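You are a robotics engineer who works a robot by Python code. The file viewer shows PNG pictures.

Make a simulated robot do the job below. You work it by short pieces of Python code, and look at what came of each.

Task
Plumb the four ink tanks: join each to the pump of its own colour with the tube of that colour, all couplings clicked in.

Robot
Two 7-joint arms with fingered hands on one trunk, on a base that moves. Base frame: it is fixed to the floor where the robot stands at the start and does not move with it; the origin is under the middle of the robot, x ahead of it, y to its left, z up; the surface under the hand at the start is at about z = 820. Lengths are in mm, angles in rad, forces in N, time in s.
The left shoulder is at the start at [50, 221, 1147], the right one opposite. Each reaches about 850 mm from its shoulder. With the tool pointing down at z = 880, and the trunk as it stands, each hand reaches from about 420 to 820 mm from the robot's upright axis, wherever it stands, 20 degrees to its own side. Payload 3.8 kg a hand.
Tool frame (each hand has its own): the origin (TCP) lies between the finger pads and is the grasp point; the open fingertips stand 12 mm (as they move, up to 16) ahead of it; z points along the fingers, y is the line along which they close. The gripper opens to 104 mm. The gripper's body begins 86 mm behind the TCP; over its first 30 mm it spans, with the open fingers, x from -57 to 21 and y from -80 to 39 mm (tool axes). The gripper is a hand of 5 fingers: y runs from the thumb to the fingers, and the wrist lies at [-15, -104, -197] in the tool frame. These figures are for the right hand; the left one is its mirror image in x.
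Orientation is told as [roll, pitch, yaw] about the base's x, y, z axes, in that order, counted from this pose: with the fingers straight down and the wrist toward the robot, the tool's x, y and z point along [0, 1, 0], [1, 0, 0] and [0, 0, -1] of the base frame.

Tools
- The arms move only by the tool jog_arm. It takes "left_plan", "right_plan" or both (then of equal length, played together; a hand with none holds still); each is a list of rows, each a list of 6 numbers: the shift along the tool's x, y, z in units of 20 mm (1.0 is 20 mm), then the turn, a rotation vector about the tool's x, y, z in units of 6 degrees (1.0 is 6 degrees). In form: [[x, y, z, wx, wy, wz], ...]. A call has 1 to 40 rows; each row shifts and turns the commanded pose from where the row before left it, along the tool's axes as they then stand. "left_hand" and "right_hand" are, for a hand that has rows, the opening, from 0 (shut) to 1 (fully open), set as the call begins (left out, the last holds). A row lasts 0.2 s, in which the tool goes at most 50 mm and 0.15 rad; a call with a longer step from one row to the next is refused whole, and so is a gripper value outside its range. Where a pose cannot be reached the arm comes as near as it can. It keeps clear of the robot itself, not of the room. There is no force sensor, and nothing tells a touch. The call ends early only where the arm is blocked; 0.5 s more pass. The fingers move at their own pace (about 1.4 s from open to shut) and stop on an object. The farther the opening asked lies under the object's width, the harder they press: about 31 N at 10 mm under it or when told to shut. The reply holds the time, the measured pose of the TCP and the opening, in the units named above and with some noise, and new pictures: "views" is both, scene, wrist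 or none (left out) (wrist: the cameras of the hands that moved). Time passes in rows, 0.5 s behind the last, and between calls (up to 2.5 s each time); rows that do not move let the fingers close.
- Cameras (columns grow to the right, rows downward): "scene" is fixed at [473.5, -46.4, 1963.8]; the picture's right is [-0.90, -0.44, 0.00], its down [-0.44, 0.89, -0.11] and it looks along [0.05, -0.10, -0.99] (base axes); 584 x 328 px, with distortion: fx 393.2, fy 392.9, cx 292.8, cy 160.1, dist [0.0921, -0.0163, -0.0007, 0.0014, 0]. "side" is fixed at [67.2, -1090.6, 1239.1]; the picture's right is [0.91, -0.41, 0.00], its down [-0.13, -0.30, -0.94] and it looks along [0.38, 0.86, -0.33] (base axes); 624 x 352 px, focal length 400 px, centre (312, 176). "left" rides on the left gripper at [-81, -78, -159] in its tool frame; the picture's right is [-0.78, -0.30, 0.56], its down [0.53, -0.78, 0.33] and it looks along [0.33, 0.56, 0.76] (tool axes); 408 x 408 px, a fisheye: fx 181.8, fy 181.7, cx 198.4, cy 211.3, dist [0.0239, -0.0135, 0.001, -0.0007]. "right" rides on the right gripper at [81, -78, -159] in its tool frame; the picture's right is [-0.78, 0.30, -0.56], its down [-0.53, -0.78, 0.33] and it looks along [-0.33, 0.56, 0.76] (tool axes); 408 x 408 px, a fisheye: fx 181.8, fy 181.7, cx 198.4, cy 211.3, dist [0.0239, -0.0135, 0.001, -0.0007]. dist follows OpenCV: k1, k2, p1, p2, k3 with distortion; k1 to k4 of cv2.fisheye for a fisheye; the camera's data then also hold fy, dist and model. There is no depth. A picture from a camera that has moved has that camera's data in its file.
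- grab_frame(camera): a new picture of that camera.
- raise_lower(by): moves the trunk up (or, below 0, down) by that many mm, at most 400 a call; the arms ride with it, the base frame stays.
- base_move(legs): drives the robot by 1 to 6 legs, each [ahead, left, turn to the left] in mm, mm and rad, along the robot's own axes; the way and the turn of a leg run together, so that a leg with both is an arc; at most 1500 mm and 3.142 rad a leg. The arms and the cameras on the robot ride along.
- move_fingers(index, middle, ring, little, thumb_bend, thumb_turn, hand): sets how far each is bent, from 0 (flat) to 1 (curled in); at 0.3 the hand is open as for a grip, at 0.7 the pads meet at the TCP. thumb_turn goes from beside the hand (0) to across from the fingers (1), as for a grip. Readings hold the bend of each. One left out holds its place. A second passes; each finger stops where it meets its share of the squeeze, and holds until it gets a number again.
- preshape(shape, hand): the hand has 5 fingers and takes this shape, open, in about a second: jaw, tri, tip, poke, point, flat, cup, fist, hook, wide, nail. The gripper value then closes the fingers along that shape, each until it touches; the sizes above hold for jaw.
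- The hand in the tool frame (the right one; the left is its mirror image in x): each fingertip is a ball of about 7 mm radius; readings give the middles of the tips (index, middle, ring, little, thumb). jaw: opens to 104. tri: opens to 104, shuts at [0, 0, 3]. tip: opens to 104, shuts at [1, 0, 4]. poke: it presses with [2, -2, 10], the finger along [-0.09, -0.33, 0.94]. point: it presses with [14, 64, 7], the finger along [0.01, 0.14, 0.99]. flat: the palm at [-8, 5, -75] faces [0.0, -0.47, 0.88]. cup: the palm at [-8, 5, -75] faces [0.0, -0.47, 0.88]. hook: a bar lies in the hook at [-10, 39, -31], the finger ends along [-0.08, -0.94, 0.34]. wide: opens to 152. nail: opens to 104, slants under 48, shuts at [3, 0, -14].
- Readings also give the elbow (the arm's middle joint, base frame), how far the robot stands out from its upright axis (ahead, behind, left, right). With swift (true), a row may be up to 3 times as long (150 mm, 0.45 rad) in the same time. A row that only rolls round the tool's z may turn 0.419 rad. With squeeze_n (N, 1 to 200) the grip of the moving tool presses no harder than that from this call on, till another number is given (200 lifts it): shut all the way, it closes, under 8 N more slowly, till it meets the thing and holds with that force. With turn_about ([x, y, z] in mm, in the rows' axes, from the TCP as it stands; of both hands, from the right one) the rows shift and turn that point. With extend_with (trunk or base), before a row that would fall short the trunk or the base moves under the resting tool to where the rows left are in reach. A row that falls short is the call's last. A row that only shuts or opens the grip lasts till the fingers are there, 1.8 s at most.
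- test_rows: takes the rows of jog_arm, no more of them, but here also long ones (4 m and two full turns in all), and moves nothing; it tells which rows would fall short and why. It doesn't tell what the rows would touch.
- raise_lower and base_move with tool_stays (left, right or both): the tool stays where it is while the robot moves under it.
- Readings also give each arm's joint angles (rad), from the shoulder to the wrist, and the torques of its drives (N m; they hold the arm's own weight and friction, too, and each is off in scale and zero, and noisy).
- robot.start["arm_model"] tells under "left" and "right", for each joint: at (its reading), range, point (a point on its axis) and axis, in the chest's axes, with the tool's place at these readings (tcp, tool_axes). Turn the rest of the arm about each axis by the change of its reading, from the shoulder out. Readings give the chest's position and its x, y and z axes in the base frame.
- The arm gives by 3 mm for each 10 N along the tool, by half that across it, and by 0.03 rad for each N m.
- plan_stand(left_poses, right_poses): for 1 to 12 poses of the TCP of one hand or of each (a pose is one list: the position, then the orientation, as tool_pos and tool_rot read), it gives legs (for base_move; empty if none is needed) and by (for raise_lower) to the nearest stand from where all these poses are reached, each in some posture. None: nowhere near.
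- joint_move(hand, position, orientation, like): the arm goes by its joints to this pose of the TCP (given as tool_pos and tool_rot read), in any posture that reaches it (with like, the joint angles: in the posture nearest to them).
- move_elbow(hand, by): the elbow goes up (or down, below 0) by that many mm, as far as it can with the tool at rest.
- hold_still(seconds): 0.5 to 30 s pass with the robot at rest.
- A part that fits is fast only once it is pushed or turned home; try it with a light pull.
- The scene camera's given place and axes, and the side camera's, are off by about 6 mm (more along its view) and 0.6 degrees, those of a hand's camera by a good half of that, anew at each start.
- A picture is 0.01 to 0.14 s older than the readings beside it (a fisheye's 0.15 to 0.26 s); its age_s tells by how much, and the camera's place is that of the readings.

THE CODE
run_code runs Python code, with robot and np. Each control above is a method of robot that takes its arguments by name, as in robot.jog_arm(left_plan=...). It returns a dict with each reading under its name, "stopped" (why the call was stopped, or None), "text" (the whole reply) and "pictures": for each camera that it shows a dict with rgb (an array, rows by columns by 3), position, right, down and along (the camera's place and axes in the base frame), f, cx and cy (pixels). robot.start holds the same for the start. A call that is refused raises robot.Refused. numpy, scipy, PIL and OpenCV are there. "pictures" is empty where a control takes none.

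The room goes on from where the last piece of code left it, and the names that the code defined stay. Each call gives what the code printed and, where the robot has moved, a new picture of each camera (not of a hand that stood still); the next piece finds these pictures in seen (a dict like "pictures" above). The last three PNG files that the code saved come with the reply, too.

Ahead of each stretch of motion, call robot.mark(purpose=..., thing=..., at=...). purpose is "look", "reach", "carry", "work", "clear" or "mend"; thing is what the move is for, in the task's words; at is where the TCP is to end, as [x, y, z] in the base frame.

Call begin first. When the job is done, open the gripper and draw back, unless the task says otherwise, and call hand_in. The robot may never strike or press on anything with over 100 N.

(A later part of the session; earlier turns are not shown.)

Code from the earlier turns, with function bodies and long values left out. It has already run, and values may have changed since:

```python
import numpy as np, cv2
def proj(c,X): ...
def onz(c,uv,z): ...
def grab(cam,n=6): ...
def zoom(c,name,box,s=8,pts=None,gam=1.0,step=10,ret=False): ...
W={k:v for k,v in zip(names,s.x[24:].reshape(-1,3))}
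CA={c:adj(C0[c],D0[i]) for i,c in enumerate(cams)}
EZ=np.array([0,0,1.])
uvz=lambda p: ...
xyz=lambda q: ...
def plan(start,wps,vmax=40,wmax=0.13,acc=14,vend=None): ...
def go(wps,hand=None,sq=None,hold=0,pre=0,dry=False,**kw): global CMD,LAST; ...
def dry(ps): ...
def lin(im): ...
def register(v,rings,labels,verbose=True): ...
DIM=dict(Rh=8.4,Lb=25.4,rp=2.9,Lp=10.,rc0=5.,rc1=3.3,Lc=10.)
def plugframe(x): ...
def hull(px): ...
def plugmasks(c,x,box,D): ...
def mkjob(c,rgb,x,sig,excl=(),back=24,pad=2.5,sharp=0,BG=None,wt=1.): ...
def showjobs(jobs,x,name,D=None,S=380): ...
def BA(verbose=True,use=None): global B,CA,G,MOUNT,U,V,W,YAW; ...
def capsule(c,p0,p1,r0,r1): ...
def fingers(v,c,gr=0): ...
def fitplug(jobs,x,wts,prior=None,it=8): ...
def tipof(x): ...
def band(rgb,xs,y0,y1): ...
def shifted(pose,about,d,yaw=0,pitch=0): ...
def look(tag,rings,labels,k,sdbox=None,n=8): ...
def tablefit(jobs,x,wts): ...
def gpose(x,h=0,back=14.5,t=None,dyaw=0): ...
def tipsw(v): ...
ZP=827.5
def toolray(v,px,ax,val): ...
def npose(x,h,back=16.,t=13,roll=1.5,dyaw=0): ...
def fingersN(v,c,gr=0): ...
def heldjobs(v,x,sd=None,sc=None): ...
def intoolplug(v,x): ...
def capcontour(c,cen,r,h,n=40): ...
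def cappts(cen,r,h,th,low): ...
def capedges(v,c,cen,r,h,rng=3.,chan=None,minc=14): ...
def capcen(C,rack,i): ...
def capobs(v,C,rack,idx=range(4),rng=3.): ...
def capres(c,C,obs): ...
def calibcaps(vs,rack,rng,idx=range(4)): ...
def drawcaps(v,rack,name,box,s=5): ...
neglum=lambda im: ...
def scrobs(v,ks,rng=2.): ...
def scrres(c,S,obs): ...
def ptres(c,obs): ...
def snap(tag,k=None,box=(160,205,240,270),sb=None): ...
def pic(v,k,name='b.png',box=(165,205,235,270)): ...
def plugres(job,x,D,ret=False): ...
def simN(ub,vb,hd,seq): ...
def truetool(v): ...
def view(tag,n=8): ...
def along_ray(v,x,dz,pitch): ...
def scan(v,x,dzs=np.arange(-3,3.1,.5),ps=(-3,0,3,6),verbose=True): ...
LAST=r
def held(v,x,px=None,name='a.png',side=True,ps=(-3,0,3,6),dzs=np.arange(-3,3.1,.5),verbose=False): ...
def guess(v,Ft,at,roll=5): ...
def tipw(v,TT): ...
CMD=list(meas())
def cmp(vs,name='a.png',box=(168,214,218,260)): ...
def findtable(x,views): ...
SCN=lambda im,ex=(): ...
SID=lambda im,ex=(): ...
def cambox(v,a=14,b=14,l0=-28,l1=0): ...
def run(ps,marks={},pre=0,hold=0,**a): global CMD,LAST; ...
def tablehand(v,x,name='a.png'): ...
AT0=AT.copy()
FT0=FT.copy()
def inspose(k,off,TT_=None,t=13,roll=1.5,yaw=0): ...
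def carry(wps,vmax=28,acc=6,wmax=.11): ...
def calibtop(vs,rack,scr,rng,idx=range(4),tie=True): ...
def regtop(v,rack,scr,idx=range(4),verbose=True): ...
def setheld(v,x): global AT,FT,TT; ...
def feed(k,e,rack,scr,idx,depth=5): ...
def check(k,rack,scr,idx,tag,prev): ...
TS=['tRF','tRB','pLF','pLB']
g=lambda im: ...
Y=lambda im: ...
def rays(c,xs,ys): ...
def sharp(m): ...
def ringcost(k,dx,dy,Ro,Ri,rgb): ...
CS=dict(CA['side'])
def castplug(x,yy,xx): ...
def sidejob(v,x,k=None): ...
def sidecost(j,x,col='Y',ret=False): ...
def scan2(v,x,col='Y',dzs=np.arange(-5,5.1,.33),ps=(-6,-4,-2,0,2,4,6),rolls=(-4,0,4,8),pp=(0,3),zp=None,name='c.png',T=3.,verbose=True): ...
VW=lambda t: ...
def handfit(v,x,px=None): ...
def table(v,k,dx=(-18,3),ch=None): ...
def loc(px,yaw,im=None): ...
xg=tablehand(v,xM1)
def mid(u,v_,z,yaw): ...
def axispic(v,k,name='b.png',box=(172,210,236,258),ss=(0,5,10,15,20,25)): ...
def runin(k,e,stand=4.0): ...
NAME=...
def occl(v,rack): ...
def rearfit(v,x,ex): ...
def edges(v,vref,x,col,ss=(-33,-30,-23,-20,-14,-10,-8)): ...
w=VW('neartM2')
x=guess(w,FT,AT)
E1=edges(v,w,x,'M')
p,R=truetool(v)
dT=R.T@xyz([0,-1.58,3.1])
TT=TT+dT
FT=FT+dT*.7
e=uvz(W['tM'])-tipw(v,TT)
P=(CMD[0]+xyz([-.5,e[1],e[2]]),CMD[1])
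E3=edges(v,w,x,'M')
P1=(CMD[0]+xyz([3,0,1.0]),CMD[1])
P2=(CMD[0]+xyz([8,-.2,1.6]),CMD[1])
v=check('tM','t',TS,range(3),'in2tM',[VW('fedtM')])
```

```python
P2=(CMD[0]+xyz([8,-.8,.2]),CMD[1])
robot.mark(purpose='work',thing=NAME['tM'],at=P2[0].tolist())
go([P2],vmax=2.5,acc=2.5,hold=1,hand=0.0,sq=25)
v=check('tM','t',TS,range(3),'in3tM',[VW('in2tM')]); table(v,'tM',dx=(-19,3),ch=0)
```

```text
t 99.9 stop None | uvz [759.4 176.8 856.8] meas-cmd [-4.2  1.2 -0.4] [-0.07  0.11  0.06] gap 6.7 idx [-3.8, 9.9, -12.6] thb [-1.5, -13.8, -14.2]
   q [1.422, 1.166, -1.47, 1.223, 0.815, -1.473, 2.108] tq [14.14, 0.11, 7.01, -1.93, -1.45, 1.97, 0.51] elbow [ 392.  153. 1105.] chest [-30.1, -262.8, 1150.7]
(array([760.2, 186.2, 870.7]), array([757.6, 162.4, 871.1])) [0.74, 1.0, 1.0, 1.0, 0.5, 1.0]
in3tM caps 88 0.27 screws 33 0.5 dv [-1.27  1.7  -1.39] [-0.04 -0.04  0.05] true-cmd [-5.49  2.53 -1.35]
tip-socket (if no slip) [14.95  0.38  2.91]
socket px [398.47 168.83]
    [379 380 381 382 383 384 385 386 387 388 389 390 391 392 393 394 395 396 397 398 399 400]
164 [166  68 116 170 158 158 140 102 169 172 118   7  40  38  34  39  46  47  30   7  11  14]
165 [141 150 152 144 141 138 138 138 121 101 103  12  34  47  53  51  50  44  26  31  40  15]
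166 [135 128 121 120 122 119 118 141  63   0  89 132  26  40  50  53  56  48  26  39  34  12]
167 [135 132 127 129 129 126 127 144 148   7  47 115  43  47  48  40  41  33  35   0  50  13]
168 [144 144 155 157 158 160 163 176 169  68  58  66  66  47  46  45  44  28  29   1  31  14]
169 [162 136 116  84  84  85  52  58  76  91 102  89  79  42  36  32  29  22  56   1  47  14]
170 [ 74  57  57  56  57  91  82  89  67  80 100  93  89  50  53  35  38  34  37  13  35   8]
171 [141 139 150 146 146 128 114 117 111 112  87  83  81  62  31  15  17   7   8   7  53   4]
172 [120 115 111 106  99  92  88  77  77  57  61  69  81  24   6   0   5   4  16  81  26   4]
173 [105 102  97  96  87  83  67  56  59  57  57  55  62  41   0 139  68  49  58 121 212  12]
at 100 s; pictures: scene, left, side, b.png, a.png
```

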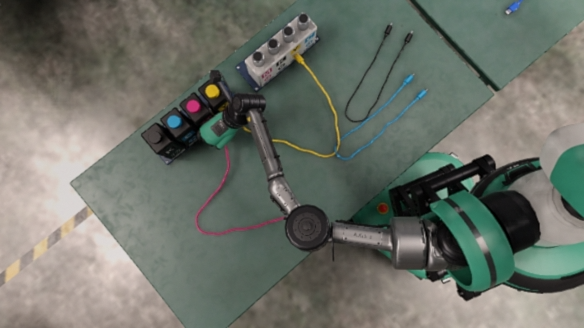

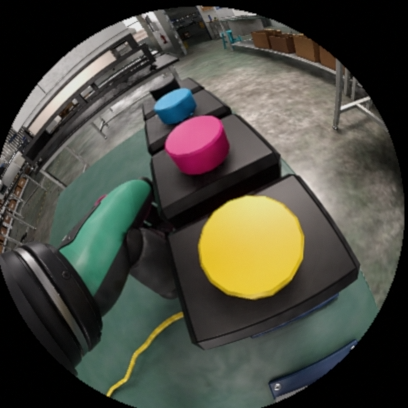

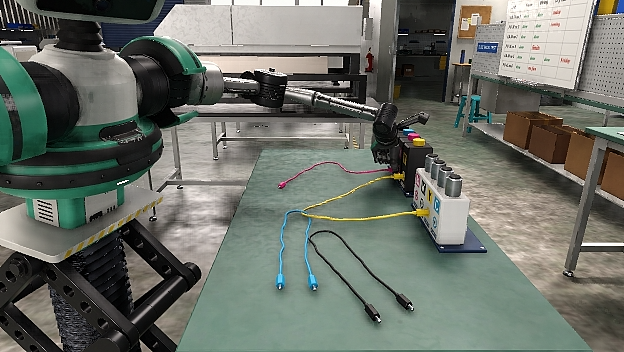

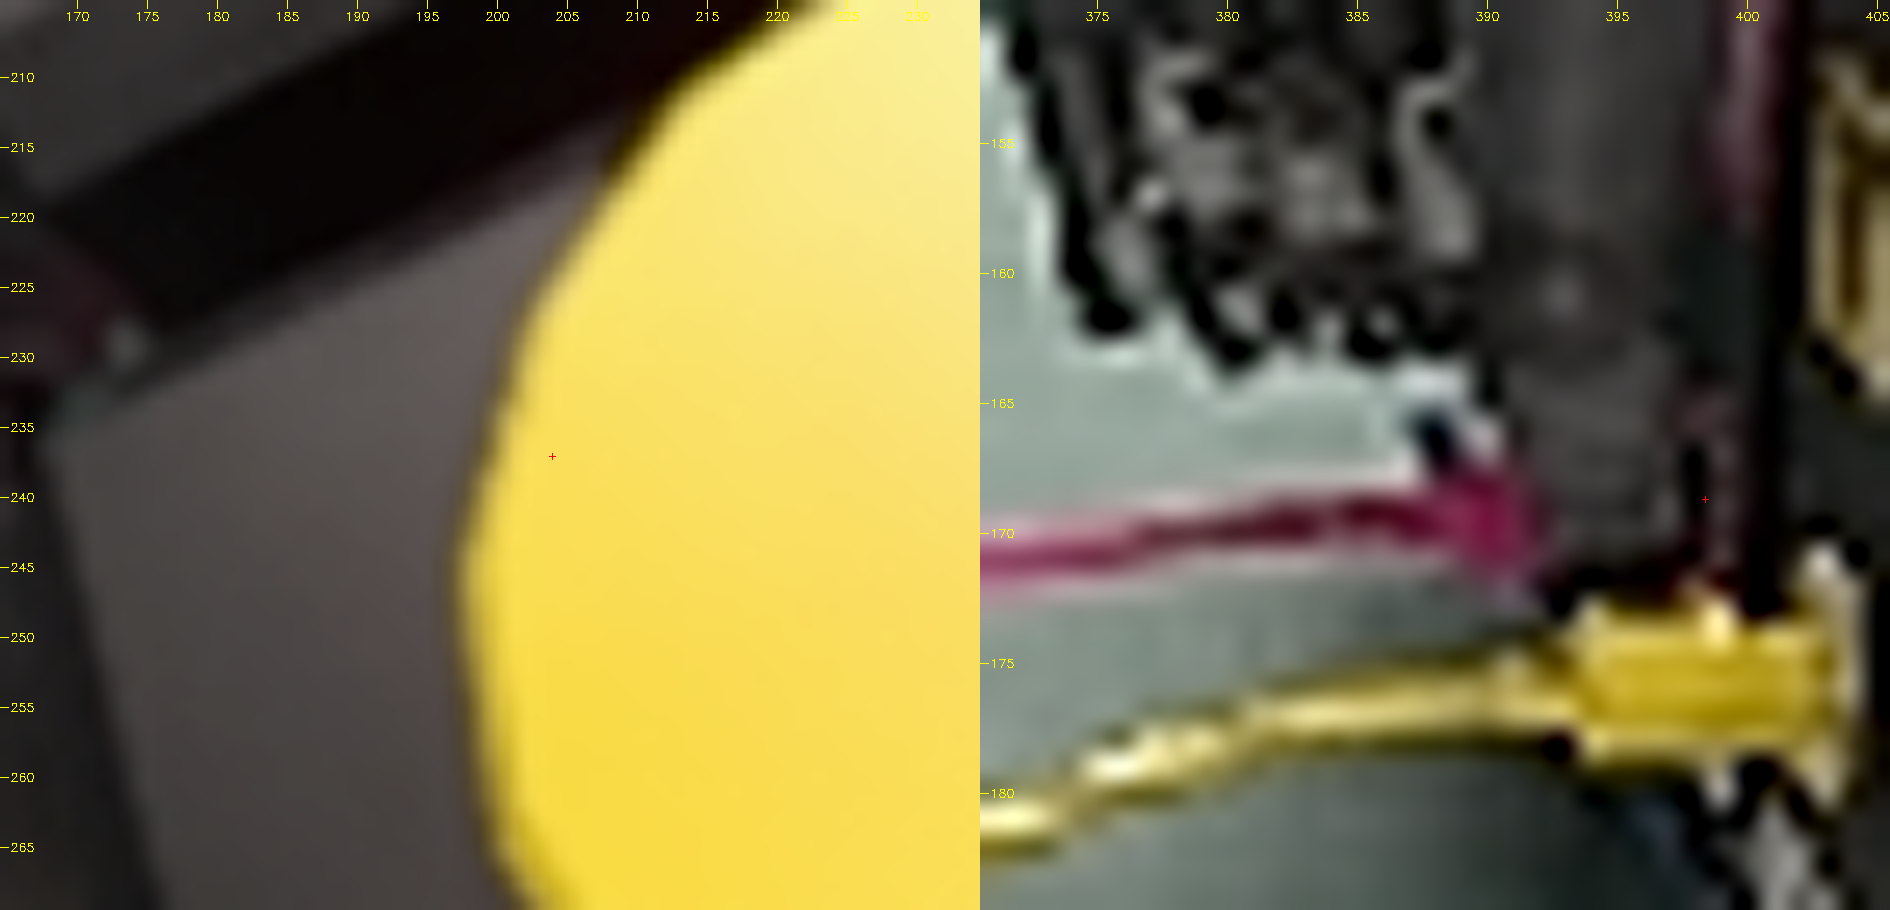

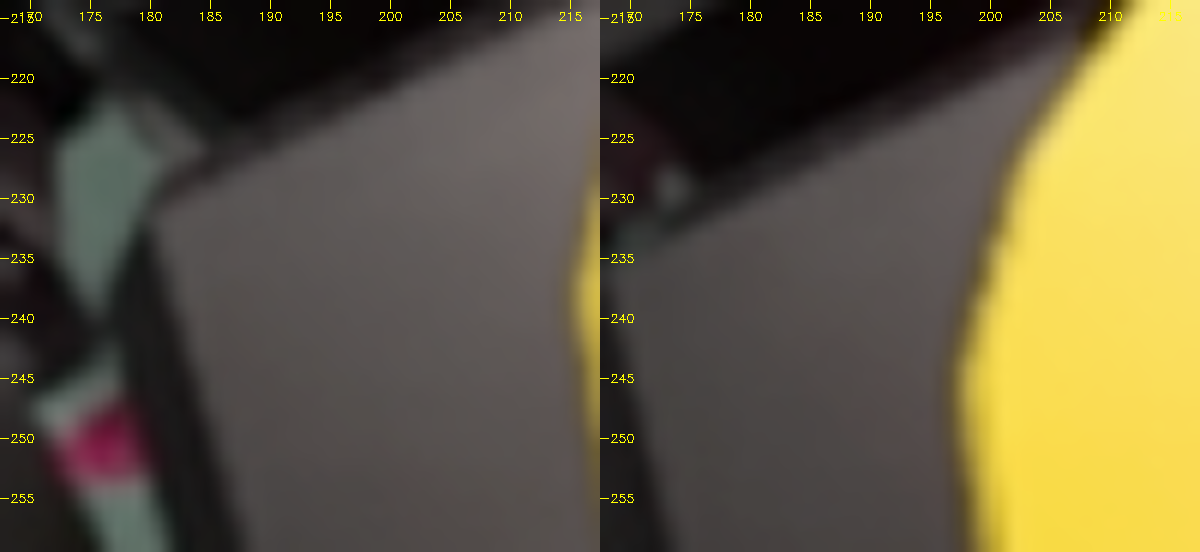

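```python
def presspull(k,press=2.5,pull=13.5,dv=0.8,dz=0.):
    A=(CMD[0]+xyz([press,0,0]),CMD[1]); Bk=(CMD[0]+xyz([press-pull,dv,dz]),CMD[1])
    robot.mark(purpose='work',thing='press home and light pull: '+NAME[k],at=Bk[0].tolist())
    ps=(plan(CMD,[A],vmax=2.5,acc=3)+[A] if press else [tuple(CMD)])+plan(A,[Bk],vmax=5,acc=4)[1:]
    run(ps,hold=1)
presspull('tM')
v=check('tM','t',TS,range(3),'pulltM',[VW('in3tM')]); table(v,'tM',dx=(-19,3),ch=0)
```

```text
t 101.6 stop None | uvz [756.5 175.9 856.2] meas-cmd [ 3.9 -0.5 -1. ] [-0.13 -0.06 -0.29] gap 7.0 idx [-3.3, 9.6, -13.2] thb [-3.8, -13.7, -14.6]
   q [1.414, 1.194, -1.461, 1.271, 0.813, -1.478, 2.121] tq [8.66, 2.93, 4.04, -1.4, 0.35, -1.28, 0.04] elbow [ 387.  158. 1111.] chest [-27.4, -265.0, 1151.1]
(array([756.4, 184.6, 870.6]), array([756.5, 161.3, 871.5])) [0.75, 1.0, 1.0, 1.0, 0.5, 1.0]
pulltM caps 90 0.34 screws 39 0.42 dv [-0.42  1.94 -1.01] [ 0.02 -0.07  0.04] true-cmd [ 3.27  0.87 -1.5 ]
tip-socket (if no slip) [12.63 -0.63  2.87]
socket px [398.47 168.83]
    [379 380 381 382 383 384 385 386 387 388 389 390 391 392 393 394 395 396 397 398 399 400]
164 [ 18  82 117 178 167 139 105 138 170 187   0  19  25  25  25  28  41  27  40   9  14  18]
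165 [152 156 150 141 140 143 142 135 118 122   0  86  20  38  40  40  39  35  39  38  44  17]
166 [134 130 132 131 134 113 113 140  66   9 102  60  57  41  51  54  47  36  42  46  40  12]
167 [131 132 135 135 137 115 121 125 132   4  46  81  83  43  45  34  34  30  39   9  58  13]
168 [137 136 139 144 146 158 147 147 170 120 107  69  85  52  45  42  43  24  33   7  30  17]
169 [168 170 162 157 134 103  74  91  65  85  94  79  89  50  36  27  29  18  55  23  47  16]
170 [ 72  65  51  47  47  47  48  54  58  78  91  81  83  55  56  45  34  26  30  12  36  11]
171 [103  93 117 138 130 139 121 121 115  98  87  58  52  33  36  17  16  12   8   9  59   3]
172 [136 133 117 108 101  92  87  76  77  57  61  61  62  43  12   3   2   6  20  77  25   4]
173 [107 106  99  98  91  81  66  56  56  57  55  55  64  43   0 138  70  31  44  94 213  12]
at 102 s; pictures: scene, left, side, b.png, a.png
```

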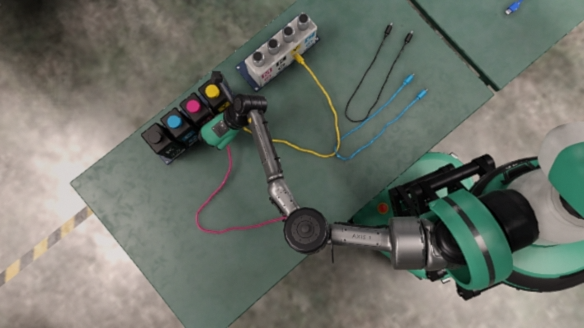

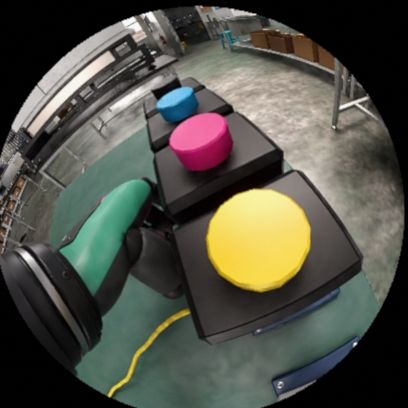

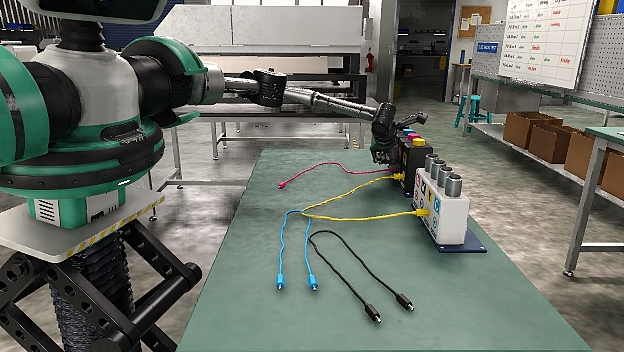

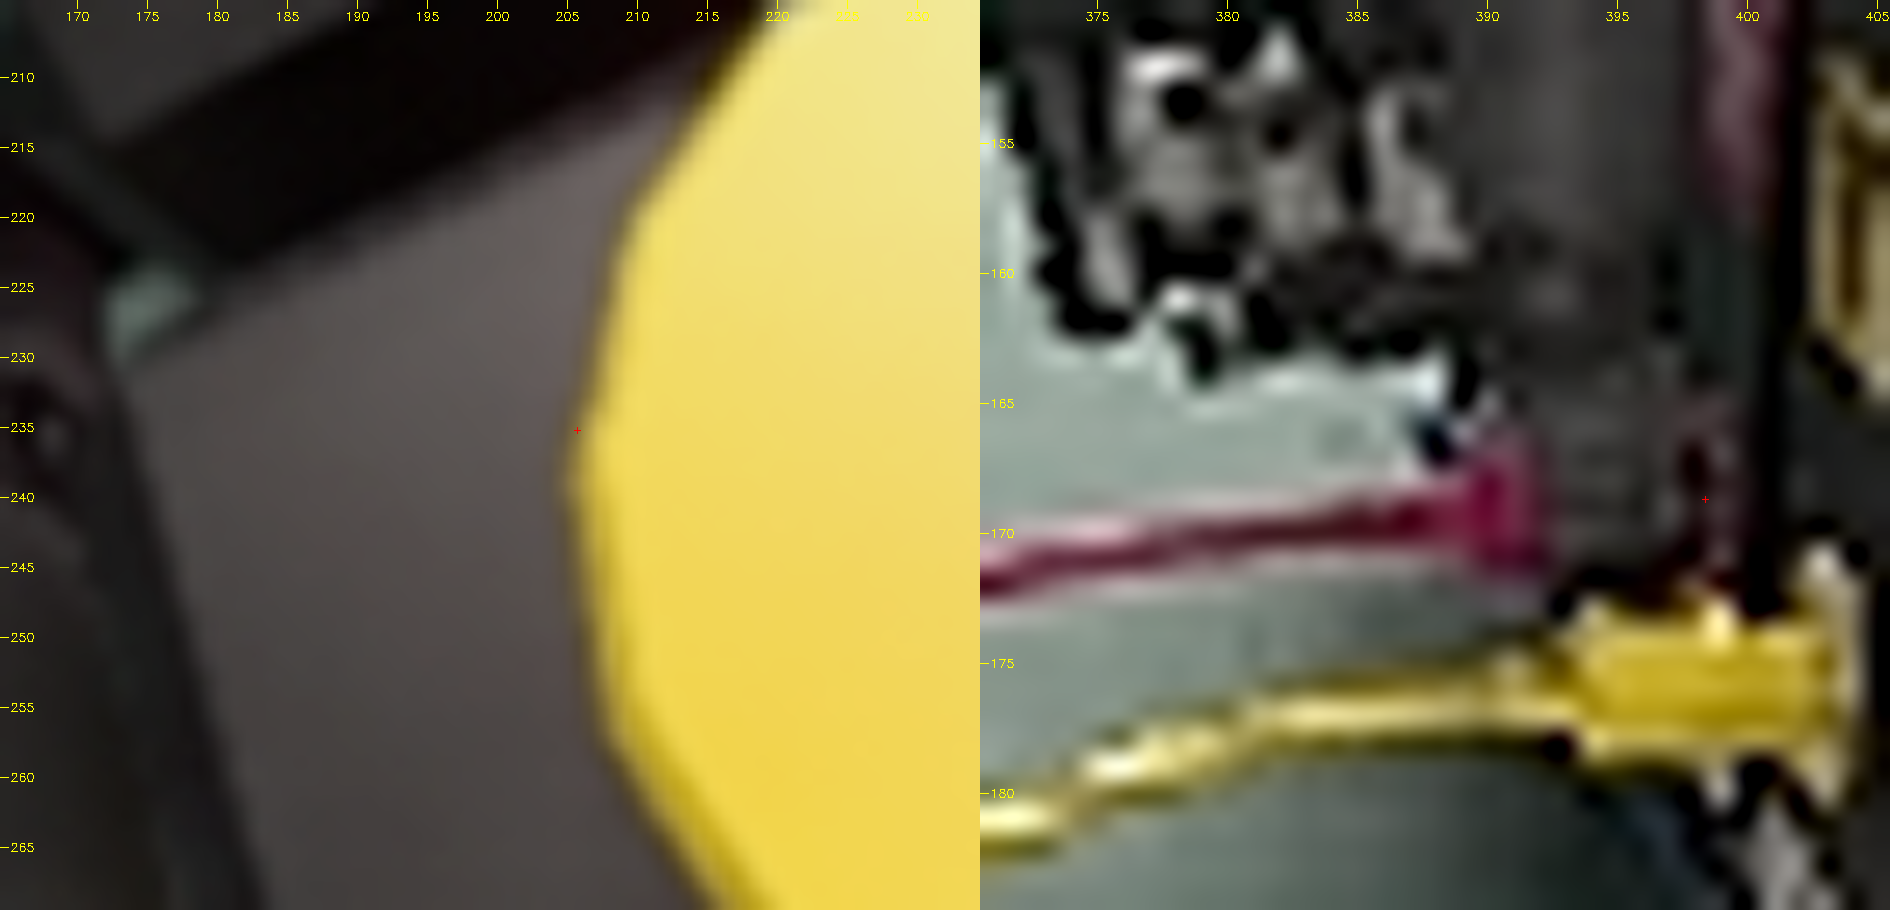

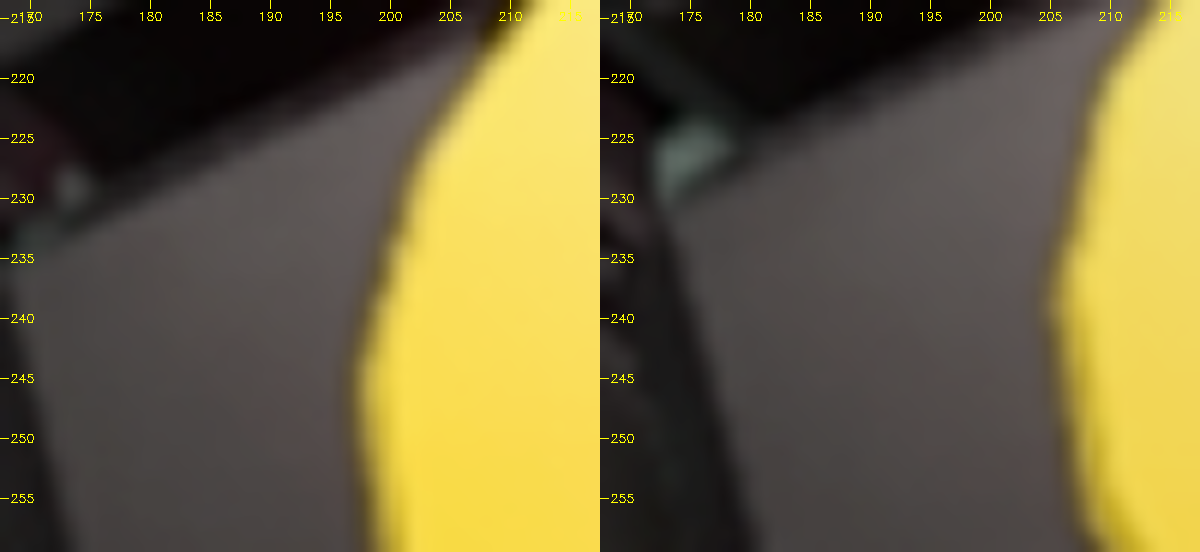

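```python
sc=grab('scene',8); sd=grab('side',4)
zoom(sc,'a.png',(255,190,325,240),14,step=5)
zoom(sd,'b.png',(265,160,325,200),16,step=5)
print(TT)
for t,x0 in [('neartM2',None),('neartY',None),('backtY2',None),('downM1',xg),('offtY',None)]:
    w=VW(t)
    if x0 is None: x0=handfit(w,guess(w,FT0,AT0),(204.5,237) if t=='backtY2' else None)
    j=heldjobs(w,x0)[0]; out=[]
    for p_ in (-6,-3,0,3,6,9,12):
        row=[]
        for dz in (-4,0,4):
            x1=fitplug([j],along_ray(w,x0,dz,p_),[1/15],prior=[20,20,.01,20,.01,8],it=3); row.append(np.sum(plugres(j,x1,DIM)**2))
        out.append(row)
    out=np.array(out); print(t,x0.round(1)); print((out/out.min()).T.round(2))
```

```text
[-30.389  -3.076  -9.101]
neartM2 [743.3 174.4 869.6   5.1   0.5  -1.4]
[[1.14 1.03 1.01 1.   1.01 1.06 1.15]
 [1.18 1.07 1.04 1.03 1.05 1.08 1.15]
 [1.26 1.13 1.11 1.1  1.11 1.15 1.19]]
neartY [746.6 112.8 868.    0.7   0.7   1. ]
[[1.3  1.14 1.05 1.   1.02 1.09 1.21]
 [1.31 1.17 1.07 1.04 1.05 1.12 1.25]
 [1.35 1.26 1.17 1.15 1.17 1.22 1.34]]
backtY2 [754.1 110.6 867.4   1.5   0.9  -0.1]
[[1.06 1.02 1.   1.01 1.03 1.07 1.11]
 [1.1  1.04 1.02 1.03 1.06 1.1  1.16]
 [1.15 1.08 1.08 1.09 1.11 1.15 1.21]]
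downM1 [ 520.5  197.3  827.5 -102.2    0.    -0. ]
[[1.11 1.1  1.1  1.13 1.22 1.32 1.49]
 [1.08 1.04 1.03 1.06 1.15 1.26 1.45]
 [1.19 1.04 1.   1.04 1.11 1.23 1.39]]
offtY [700.8 114.5 865.7   5.7   0.9  -1.5]
[[1.11 1.03 1.   1.   1.04 1.14 1.31]
 [1.15 1.1  1.07 1.04 1.07 1.15 1.3 ]
 [1.24 1.2  1.15 1.13 1.16 1.23 1.33]]
at 102 s; pictures: a.png, b.png
```

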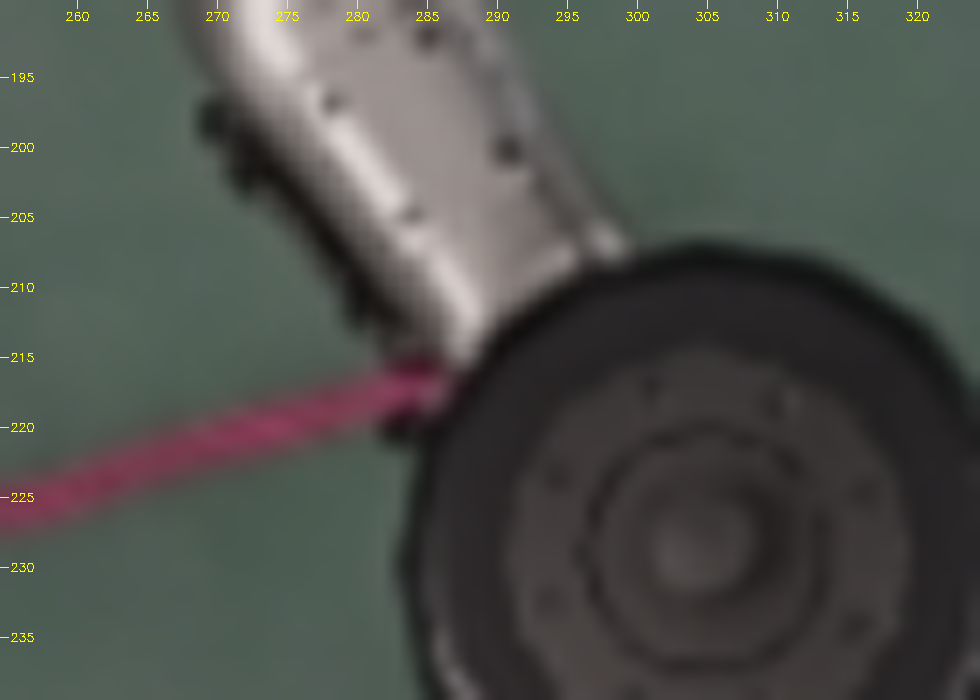

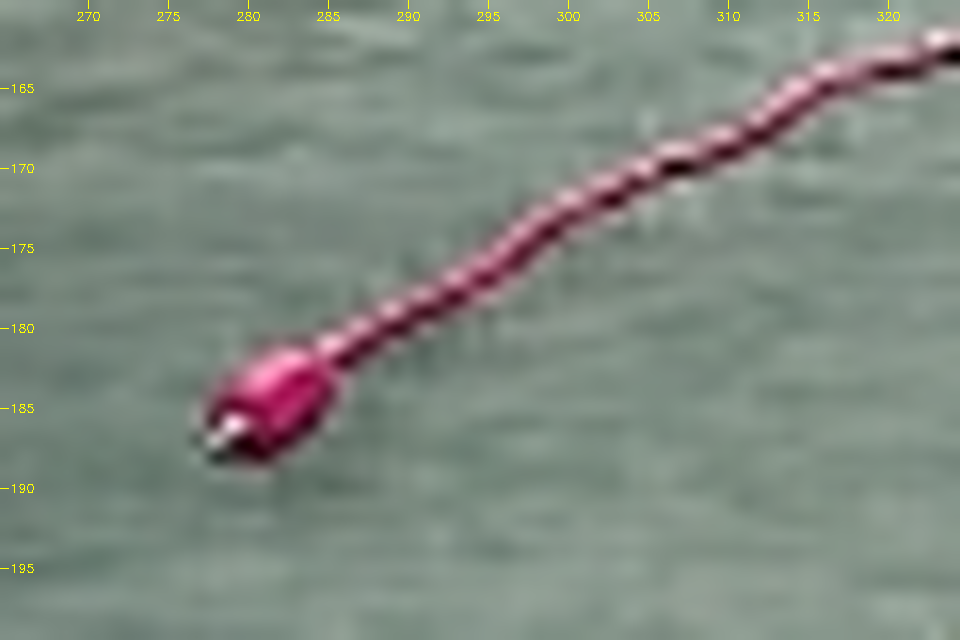

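```python
print([uvz(onz(CA['scene'],p,823)).round(1) for p in [(256,226.3),(270,221.2),(285,217)]])
print(uvz(onz(CS,(279.6,186.1),ZP)).round(1),uvz(onz(CS,(277.8,187.2),ZP)).round(1),[uvz(onz(CS,p,823)).round(1) for p in [(286,181.8),(290,179.5),(295,176.5)]])
x=np.r_[uvz(onz(CS,(279.6,186.1),ZP)),-116,0,0]; xM2,jb=findtable(x,[SID(sd)]); print(xM2.round(1), proj(CA['scene'],xyz(xM2[:3]))); showjobs(jb,xM2,'a.png')
pc,Rc=CMD[0].copy(),CMD[1].copy()
wps=[(pc+xyz([-2,0,10]),Rc),(pc+xyz([-12,0,26]),Rc),mid(650,172,900,-25),mid(490,165,890,-90),npose(xM2,40,back=16.5),npose(xM2,1.7,back=16.5)]
ps=plan(CMD,wps,vmax=40,acc=12); print(len(ps),dry(ps[1:]))
ps2=plan(wps[-1],[(wps[-1][0]+16*EZ,wps[-1][1]),mid(450,95,865,-85),mid(560,0,872,-35),inspose('pM',[-80,0,3.]),inspose('pM',[-16,0,2.]),inspose('pM',[22,0,0.])],vmax=60,acc=30,wmax=.14); print(len(ps2),dry(ps[1:]+ps2[1:]) if len(ps)+len(ps2)<42 else 'long')
```

```text
[array([468.8, 261.6, 823. ]), array([453.9, 222. , 823. ]), array([435.2, 181.7, 823. ])]
[415.6 131.2 827.5] [411.  122.  827.5] [array([431.4, 181. , 823. ]), array([442.6, 202.2, 823. ]), array([457.1, 230.9, 823. ])]
[ 416.   128.1  827.5 -111.     0.    -0. ] [303.599 209.961]
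22 ok
19 row 27, 28, 29, 30, 31, 32, 33, 34, 35 (row 27: joint 4  ; short by 12.0 mm and 0.07 rad; another posture of the arm reaches the last pose; with exten
at 102 s; pictures: scene, side, a.png
```

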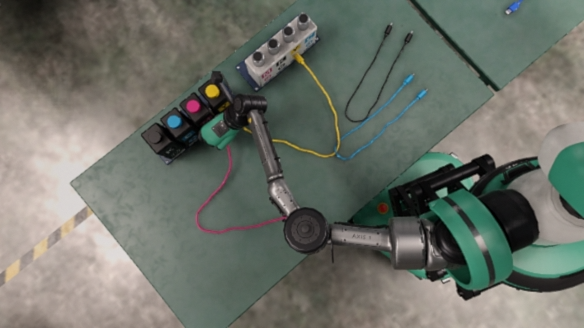

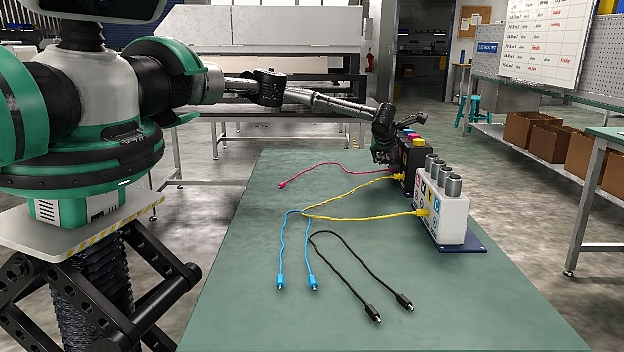

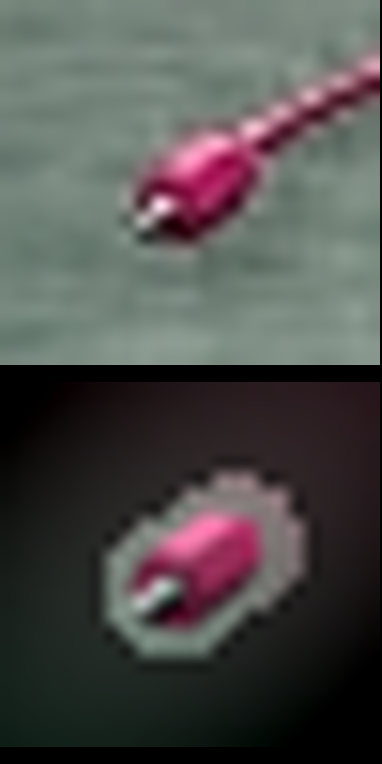

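```python
psa=plan(CMD,wps,vmax=48,acc=40,wmax=.148); print(len(psa))
for name,m in {'a':[mid(500,125,860,-95),mid(600,60,872,-50),mid(665,-15,872,-12)],'b':[mid(520,140,860,-90),mid(610,80,872,-45),mid(660,-10,872,-10)],'c':[mid(490,110,860,-100),mid(570,40,872,-70),mid(645,-22,872,-20)],'d':[mid(510,110,862,-85),mid(610,15,872,-35)]}.items():
    ps2=plan(wps[-1],[(wps[-1][0]+16*EZ,wps[-1][1])]+m+[inspose('pM',[-50,0,3.]),inspose('pM',[22,0,0.])],vmax=48,acc=60,wmax=.148); print(name,len(ps2),dry(psa[1:]+ps2[1:]) if len(psa)+len(ps2)<42 else 'long')
```

```text
17
a 17 ok
b 17 ok
c 18 ok
d 17 ok
at 102 s; pictures: scene, side
```

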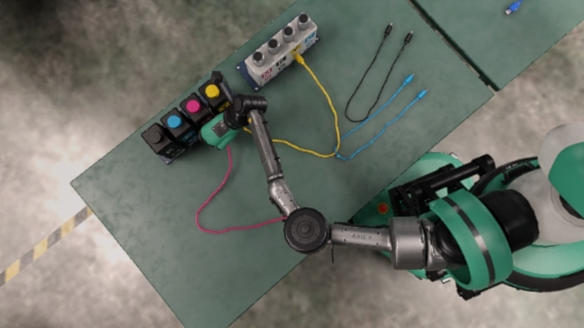

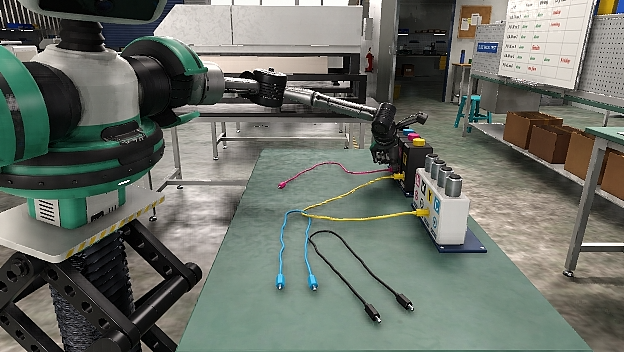

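```python
def release(k,opening=0.27):
    pc,Rc=CMD[0].copy(),CMD[1].copy()
    robot.mark(purpose='clear',thing=NAME[k].replace('into','at'),at=(pc+xyz([-12,0,26])).tolist())
    go([(pc+xyz([-2,0,10]),Rc),(pc+xyz([-12,0,26]),Rc)],hand=opening,sq=200,pre=2,vmax=16,acc=8)
release('tM')
Hv=npose(xM2,28,back=16.5)
robot.mark(purpose='reach',thing='magenta tube, second coupling',at=npose(xM2,1.7,back=16.5)[0].tolist())
go([mid(650,172,897,-25),mid(490,162,878,-90),Hv],vmax=40,acc=11,hold=1)
v=snap('hovM2'); xg=tablehand(v,xM2); zoom(v,'b.png',(150,195,250,285),8)
```

```text
t 104.1 stop None | uvz [741.4 175.8 881.2] meas-cmd [ 0.8 -0.7 -2. ] [-0.07  0.11 -0.05] gap 28.8 idx [-1.6, 21.8, -14.1] thb [-2.6, -21.9, -15.2]
   q [1.438, 1.255, -1.436, 1.368, 0.817, -1.545, 2.114] tq [11.32, 3.63, 5.91, -1.18, -0.7, -0.23, 0.31] elbow [ 375.  171. 1117.] chest [-27.7, -264.3, 1150.5]
t 108.3 stop None | uvz [423.5 141.1 838.9] meas-cmd [ 0.9 -1.1 -2.1] [-0.08 -0.2  -0.08] gap 28.8 idx [-1.6, 21.8, -14.1] thb [-2.6, -21.9, -15.2]
   q [1.597, 2.464, -1.927, 2.138, 2.093, -0.688, -0.74] tq [-3.86, 1.51, 5.51, -1.67, 0.6, 0.25, 0.29] elbow [  43.  205. 1160.] chest [-29.2, -264.2, 1151.1]
(array([442.9, 134. , 854.3]), array([401.9, 149.1, 854.3])) [0.71, 0.93, 0.95, 0.96, 0.5, 1.0]
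plug [ 412.8  125.6  827.5 -105.6    0.     0. ] in tool [array([-13.89,  -4.07,  15.43]), array([-0.97,  0.1 ,  0.23])]
at 108 s; pictures: scene, left, side, a.png, b.png
```

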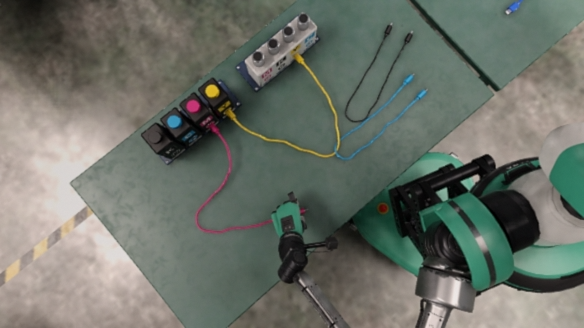

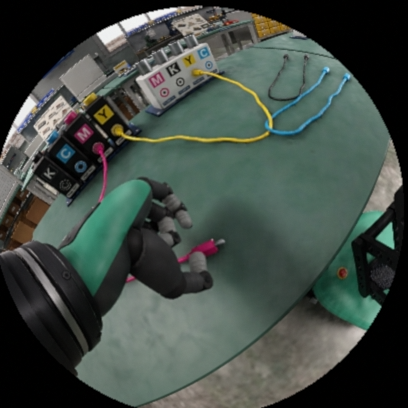

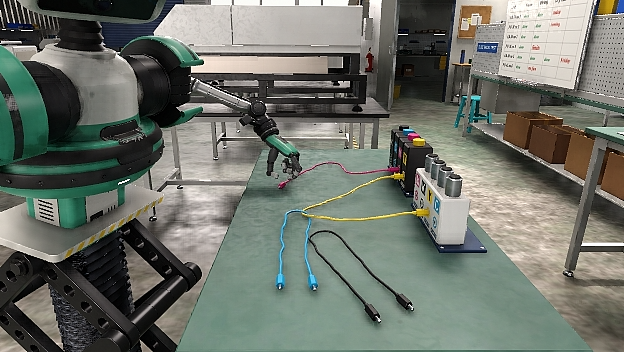

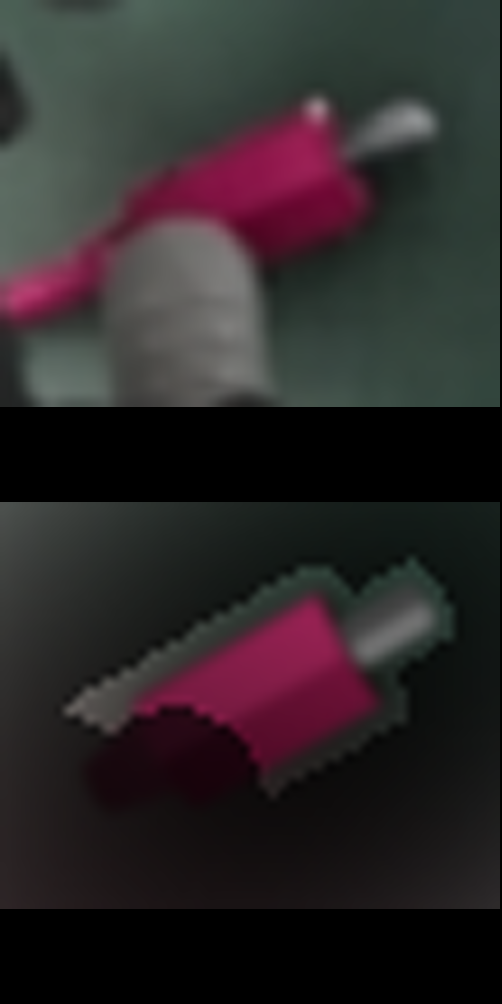

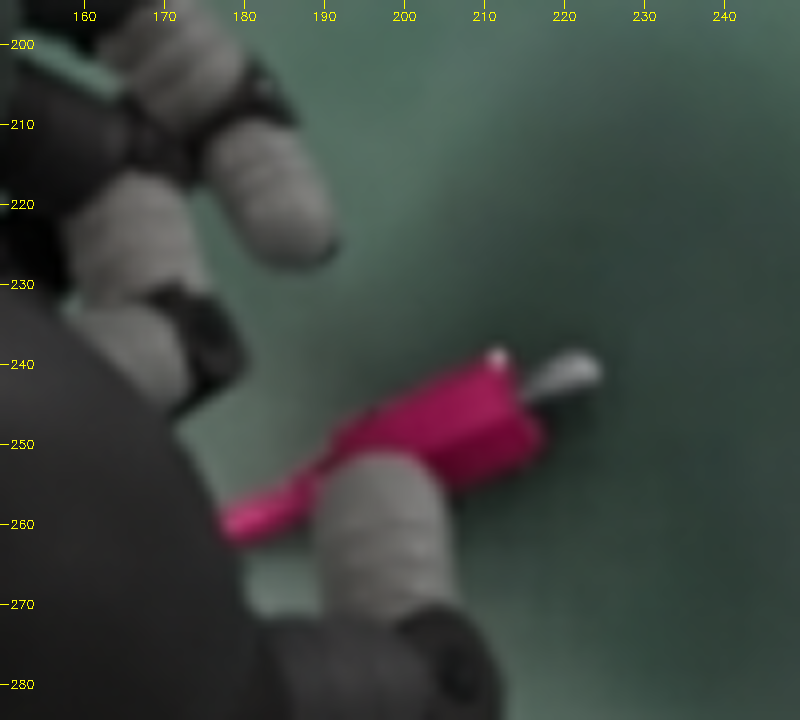

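```python
THUMB_OPEN=np.array([(187.5,275),(187.5,257),(190.5,251.5),(196.5,249.5),(202,251),(206,256),(208.5,275)])
def tablehand2(v,x,name='a.png'):
    for it in range(3):
        j=mkjob(v['cam'],v['rgb'],x,.72,excl=[THUMB_OPEN],back=33,pad=2); x=fitplug([j],x,[1/15],prior=[20,20,.01,20,.01,.01],it=5)
    showjobs([j],x,name,S=500); print('plug',x.round(1),'in tool',[q.round(2) for q in intoolplug(v,x)]); return x
xg=tablehand2(v,np.r_[xg[:3],-111,0,0])
print([uvz(onz(v['cam'],p,834.7)).round(1) for p in [(191,249),(211.5,239.3),(214,245.3)]], uvz(onz(v['cam'],(179,260),823.5)).round(1))
```

```text
plug [ 412.7  125.7  827.5 -106.2   -0.     0. ] in tool [array([-13.85,  -4.26,  15.42]), array([-0.97,  0.09,  0.23])]
[array([424.6, 149.3, 834.7]), array([415.8, 126. , 834.7]), array([408.7, 128.5, 834.7])] [431.2 170.  823.5]
at 108 s; pictures: a.png
```

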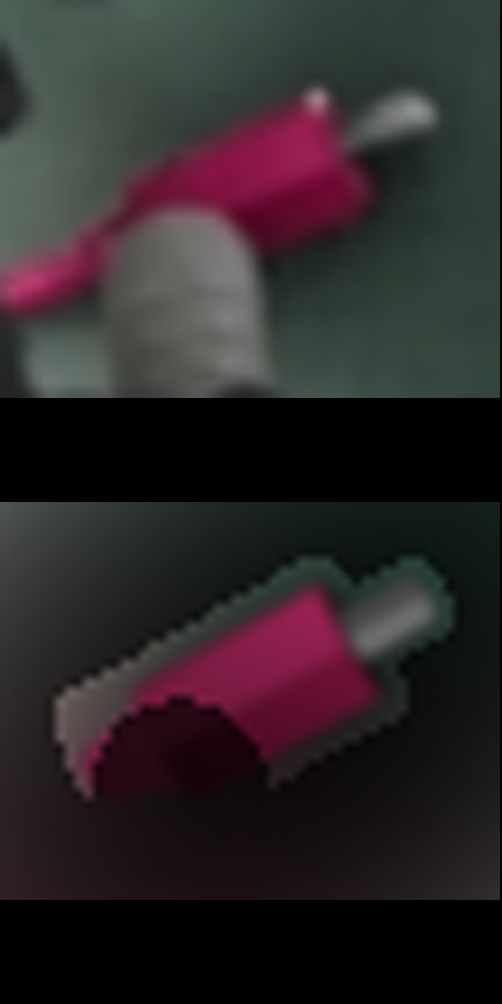

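```python
xM2=np.r_[412.5,126.3,ZP,-111.5,0,0]
def off(P,d): return (P[0]+xyz(d),P[1])
G=off(npose(xM2,1.7,back=17.3),[-.5,.7,0])
robot.mark(purpose='reach',thing='magenta tube, second coupling',at=G[0].tolist())
go([off(npose(xM2,16,back=17.3),[-.5,.7,0]),G],vmax=14,acc=7,vend=(5,6),hold=1)
v=snap('downM2'); xg=tablehand2(v,xM2); cmp([VW('downM1'),v],'b.png',box=(155,205,225,275))
```

```text
t 109.6 stop None | uvz [417.9 141.5 815. ] meas-cmd [-1.2 -0.3  0.3] [-0.15 -0.05 -0.11] gap 28.8 idx [-1.6, 21.8, -14.1] thb [-2.6, -21.9, -15.2]
   q [1.627, 2.443, -2.012, 2.105, 2.086, -0.653, -0.796] tq [-3.88, 0.15, 5.43, -0.67, 0.35, 0.37, 0.27] elbow [  51.  207. 1151.] chest [-29.2, -264.1, 1151.1]
(array([438.5, 134.1, 829.6]), array([397.7, 149.6, 829.7])) [0.71, 0.93, 0.95, 0.96, 0.5, 1.0]
plug [ 412.1  126.3  827.5 -112.6   -0.    -0. ] in tool [array([-17.92,   0.07,  -8.77]), array([-0.97, -0.02,  0.23])]
at 110 s; pictures: scene, left, side, a.png, b.png
```

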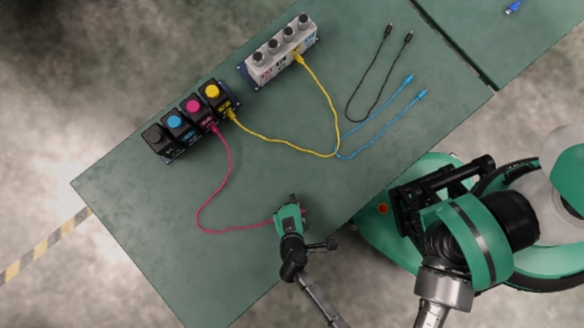

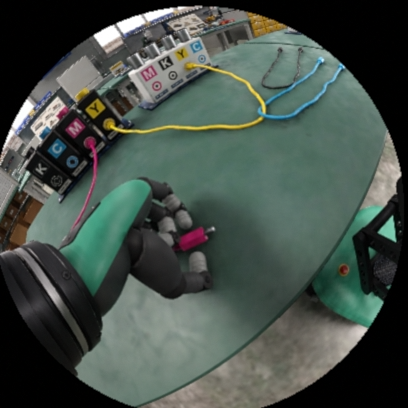

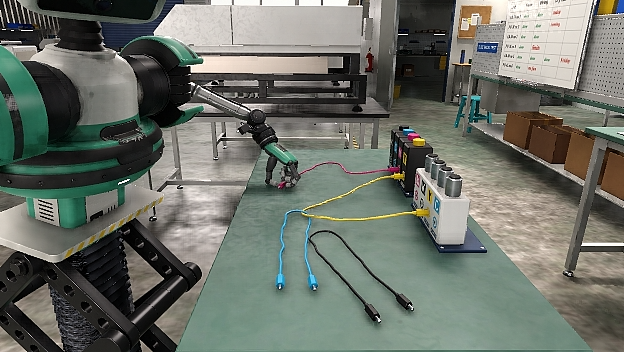

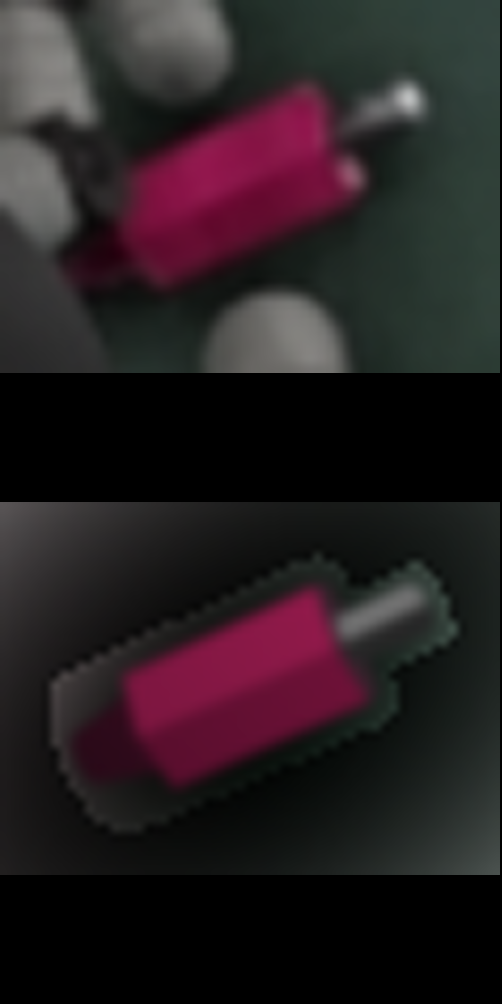

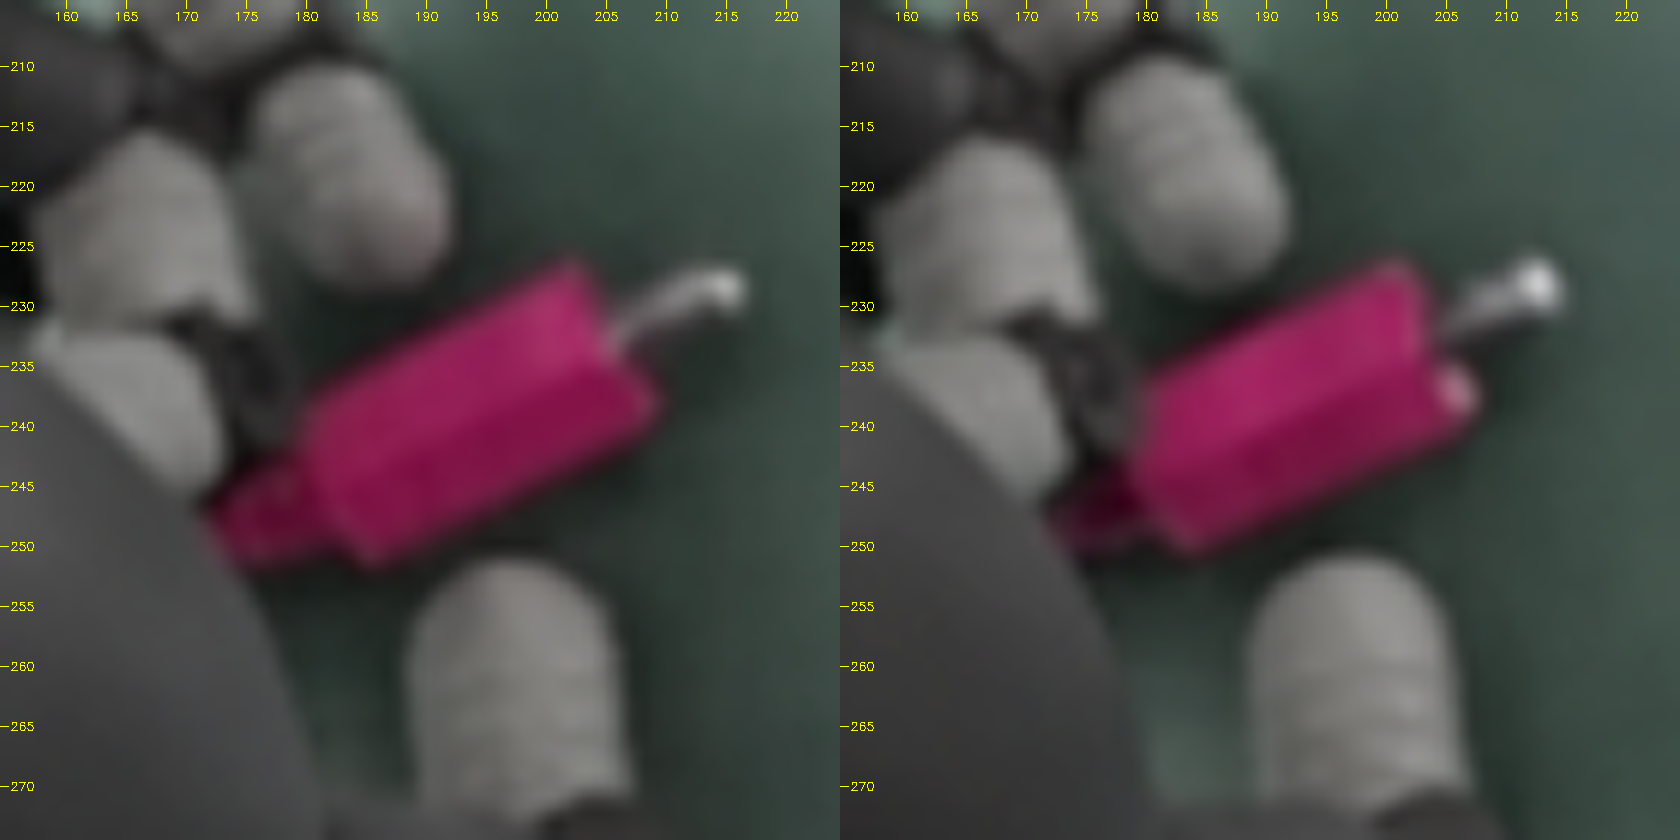

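```python
robot.mark(purpose='reach',thing='magenta tube, second coupling',at=CMD[0].tolist())
go([],hand=0.0,sq=5,hold=1)
vg=snap('gripM2')
wps=[mid(500,122,858,-95),mid(590,45,870,-52),mid(655,-25,868,-12),inspose('pM',[-45,0,1.]),inspose('pM',[-10,0,0.])]
ps=plan(CMD,[(CMD[0]+16*EZ,CMD[1])]+wps,vmax=28,acc=6,wmax=.11); print(len(ps),dry(ps[1:]))
if 3<LAST['left_finger_gap']<13:
    robot.mark(purpose='carry',thing=NAME['pM'],at=wps[-1][0].tolist())
    run(ps,hold=3,left_hand=0.0,squeeze_n=10)
    v=snap('nearpM'); pic(v,'pM',box=(165,200,245,265))
```

```text
t 111.3 stop None | uvz [417.7 141.5 815.4] meas-cmd [-1.3 -0.2  0.7] [-0.15 -0.05 -0.11] gap 10.2 idx [-3.6, 11.1, -12.4] thb [-2.5, -13.9, -15.0]
   q [1.627, 2.445, -2.012, 2.105, 2.086, -0.653, -0.796] tq [-4.59, 0.77, 5.51, -0.46, 0.34, 0.1, 0.18] elbow [  51.  207. 1151.] chest [-29.3, -264.2, 1151.1]
(array([427.7, 136. , 828.5]), array([405. , 146.8, 830. ])) [0.74, 0.96, 0.98, 0.99, 0.5, 1.0]
26 ok
t 117.1 stop None | uvz [734.  -35.8 857.1] meas-cmd [ 0.6 -0.4 -0.8] [ 0.22 -0.24 -0.29] gap 7.1 idx [-2.4, 10.1, -13.4] thb [-2.5, -13.9, -15.0]
   q [1.491, 0.866, -1.552, 1.421, 0.857, -1.792, 2.485] tq [14.26, 2.49, 5.66, -0.22, -0.58, -0.47, 0.34] elbow [ 442.   81. 1101.] chest [-27.9, -264.9, 1151.9]
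(array([732.7, -26.8, 871.2]), array([732.3, -50.8, 872.1])) [0.74, 1.0, 1.0, 1.0, 0.5, 1.0]
at 117 s; pictures: scene, left, side
```

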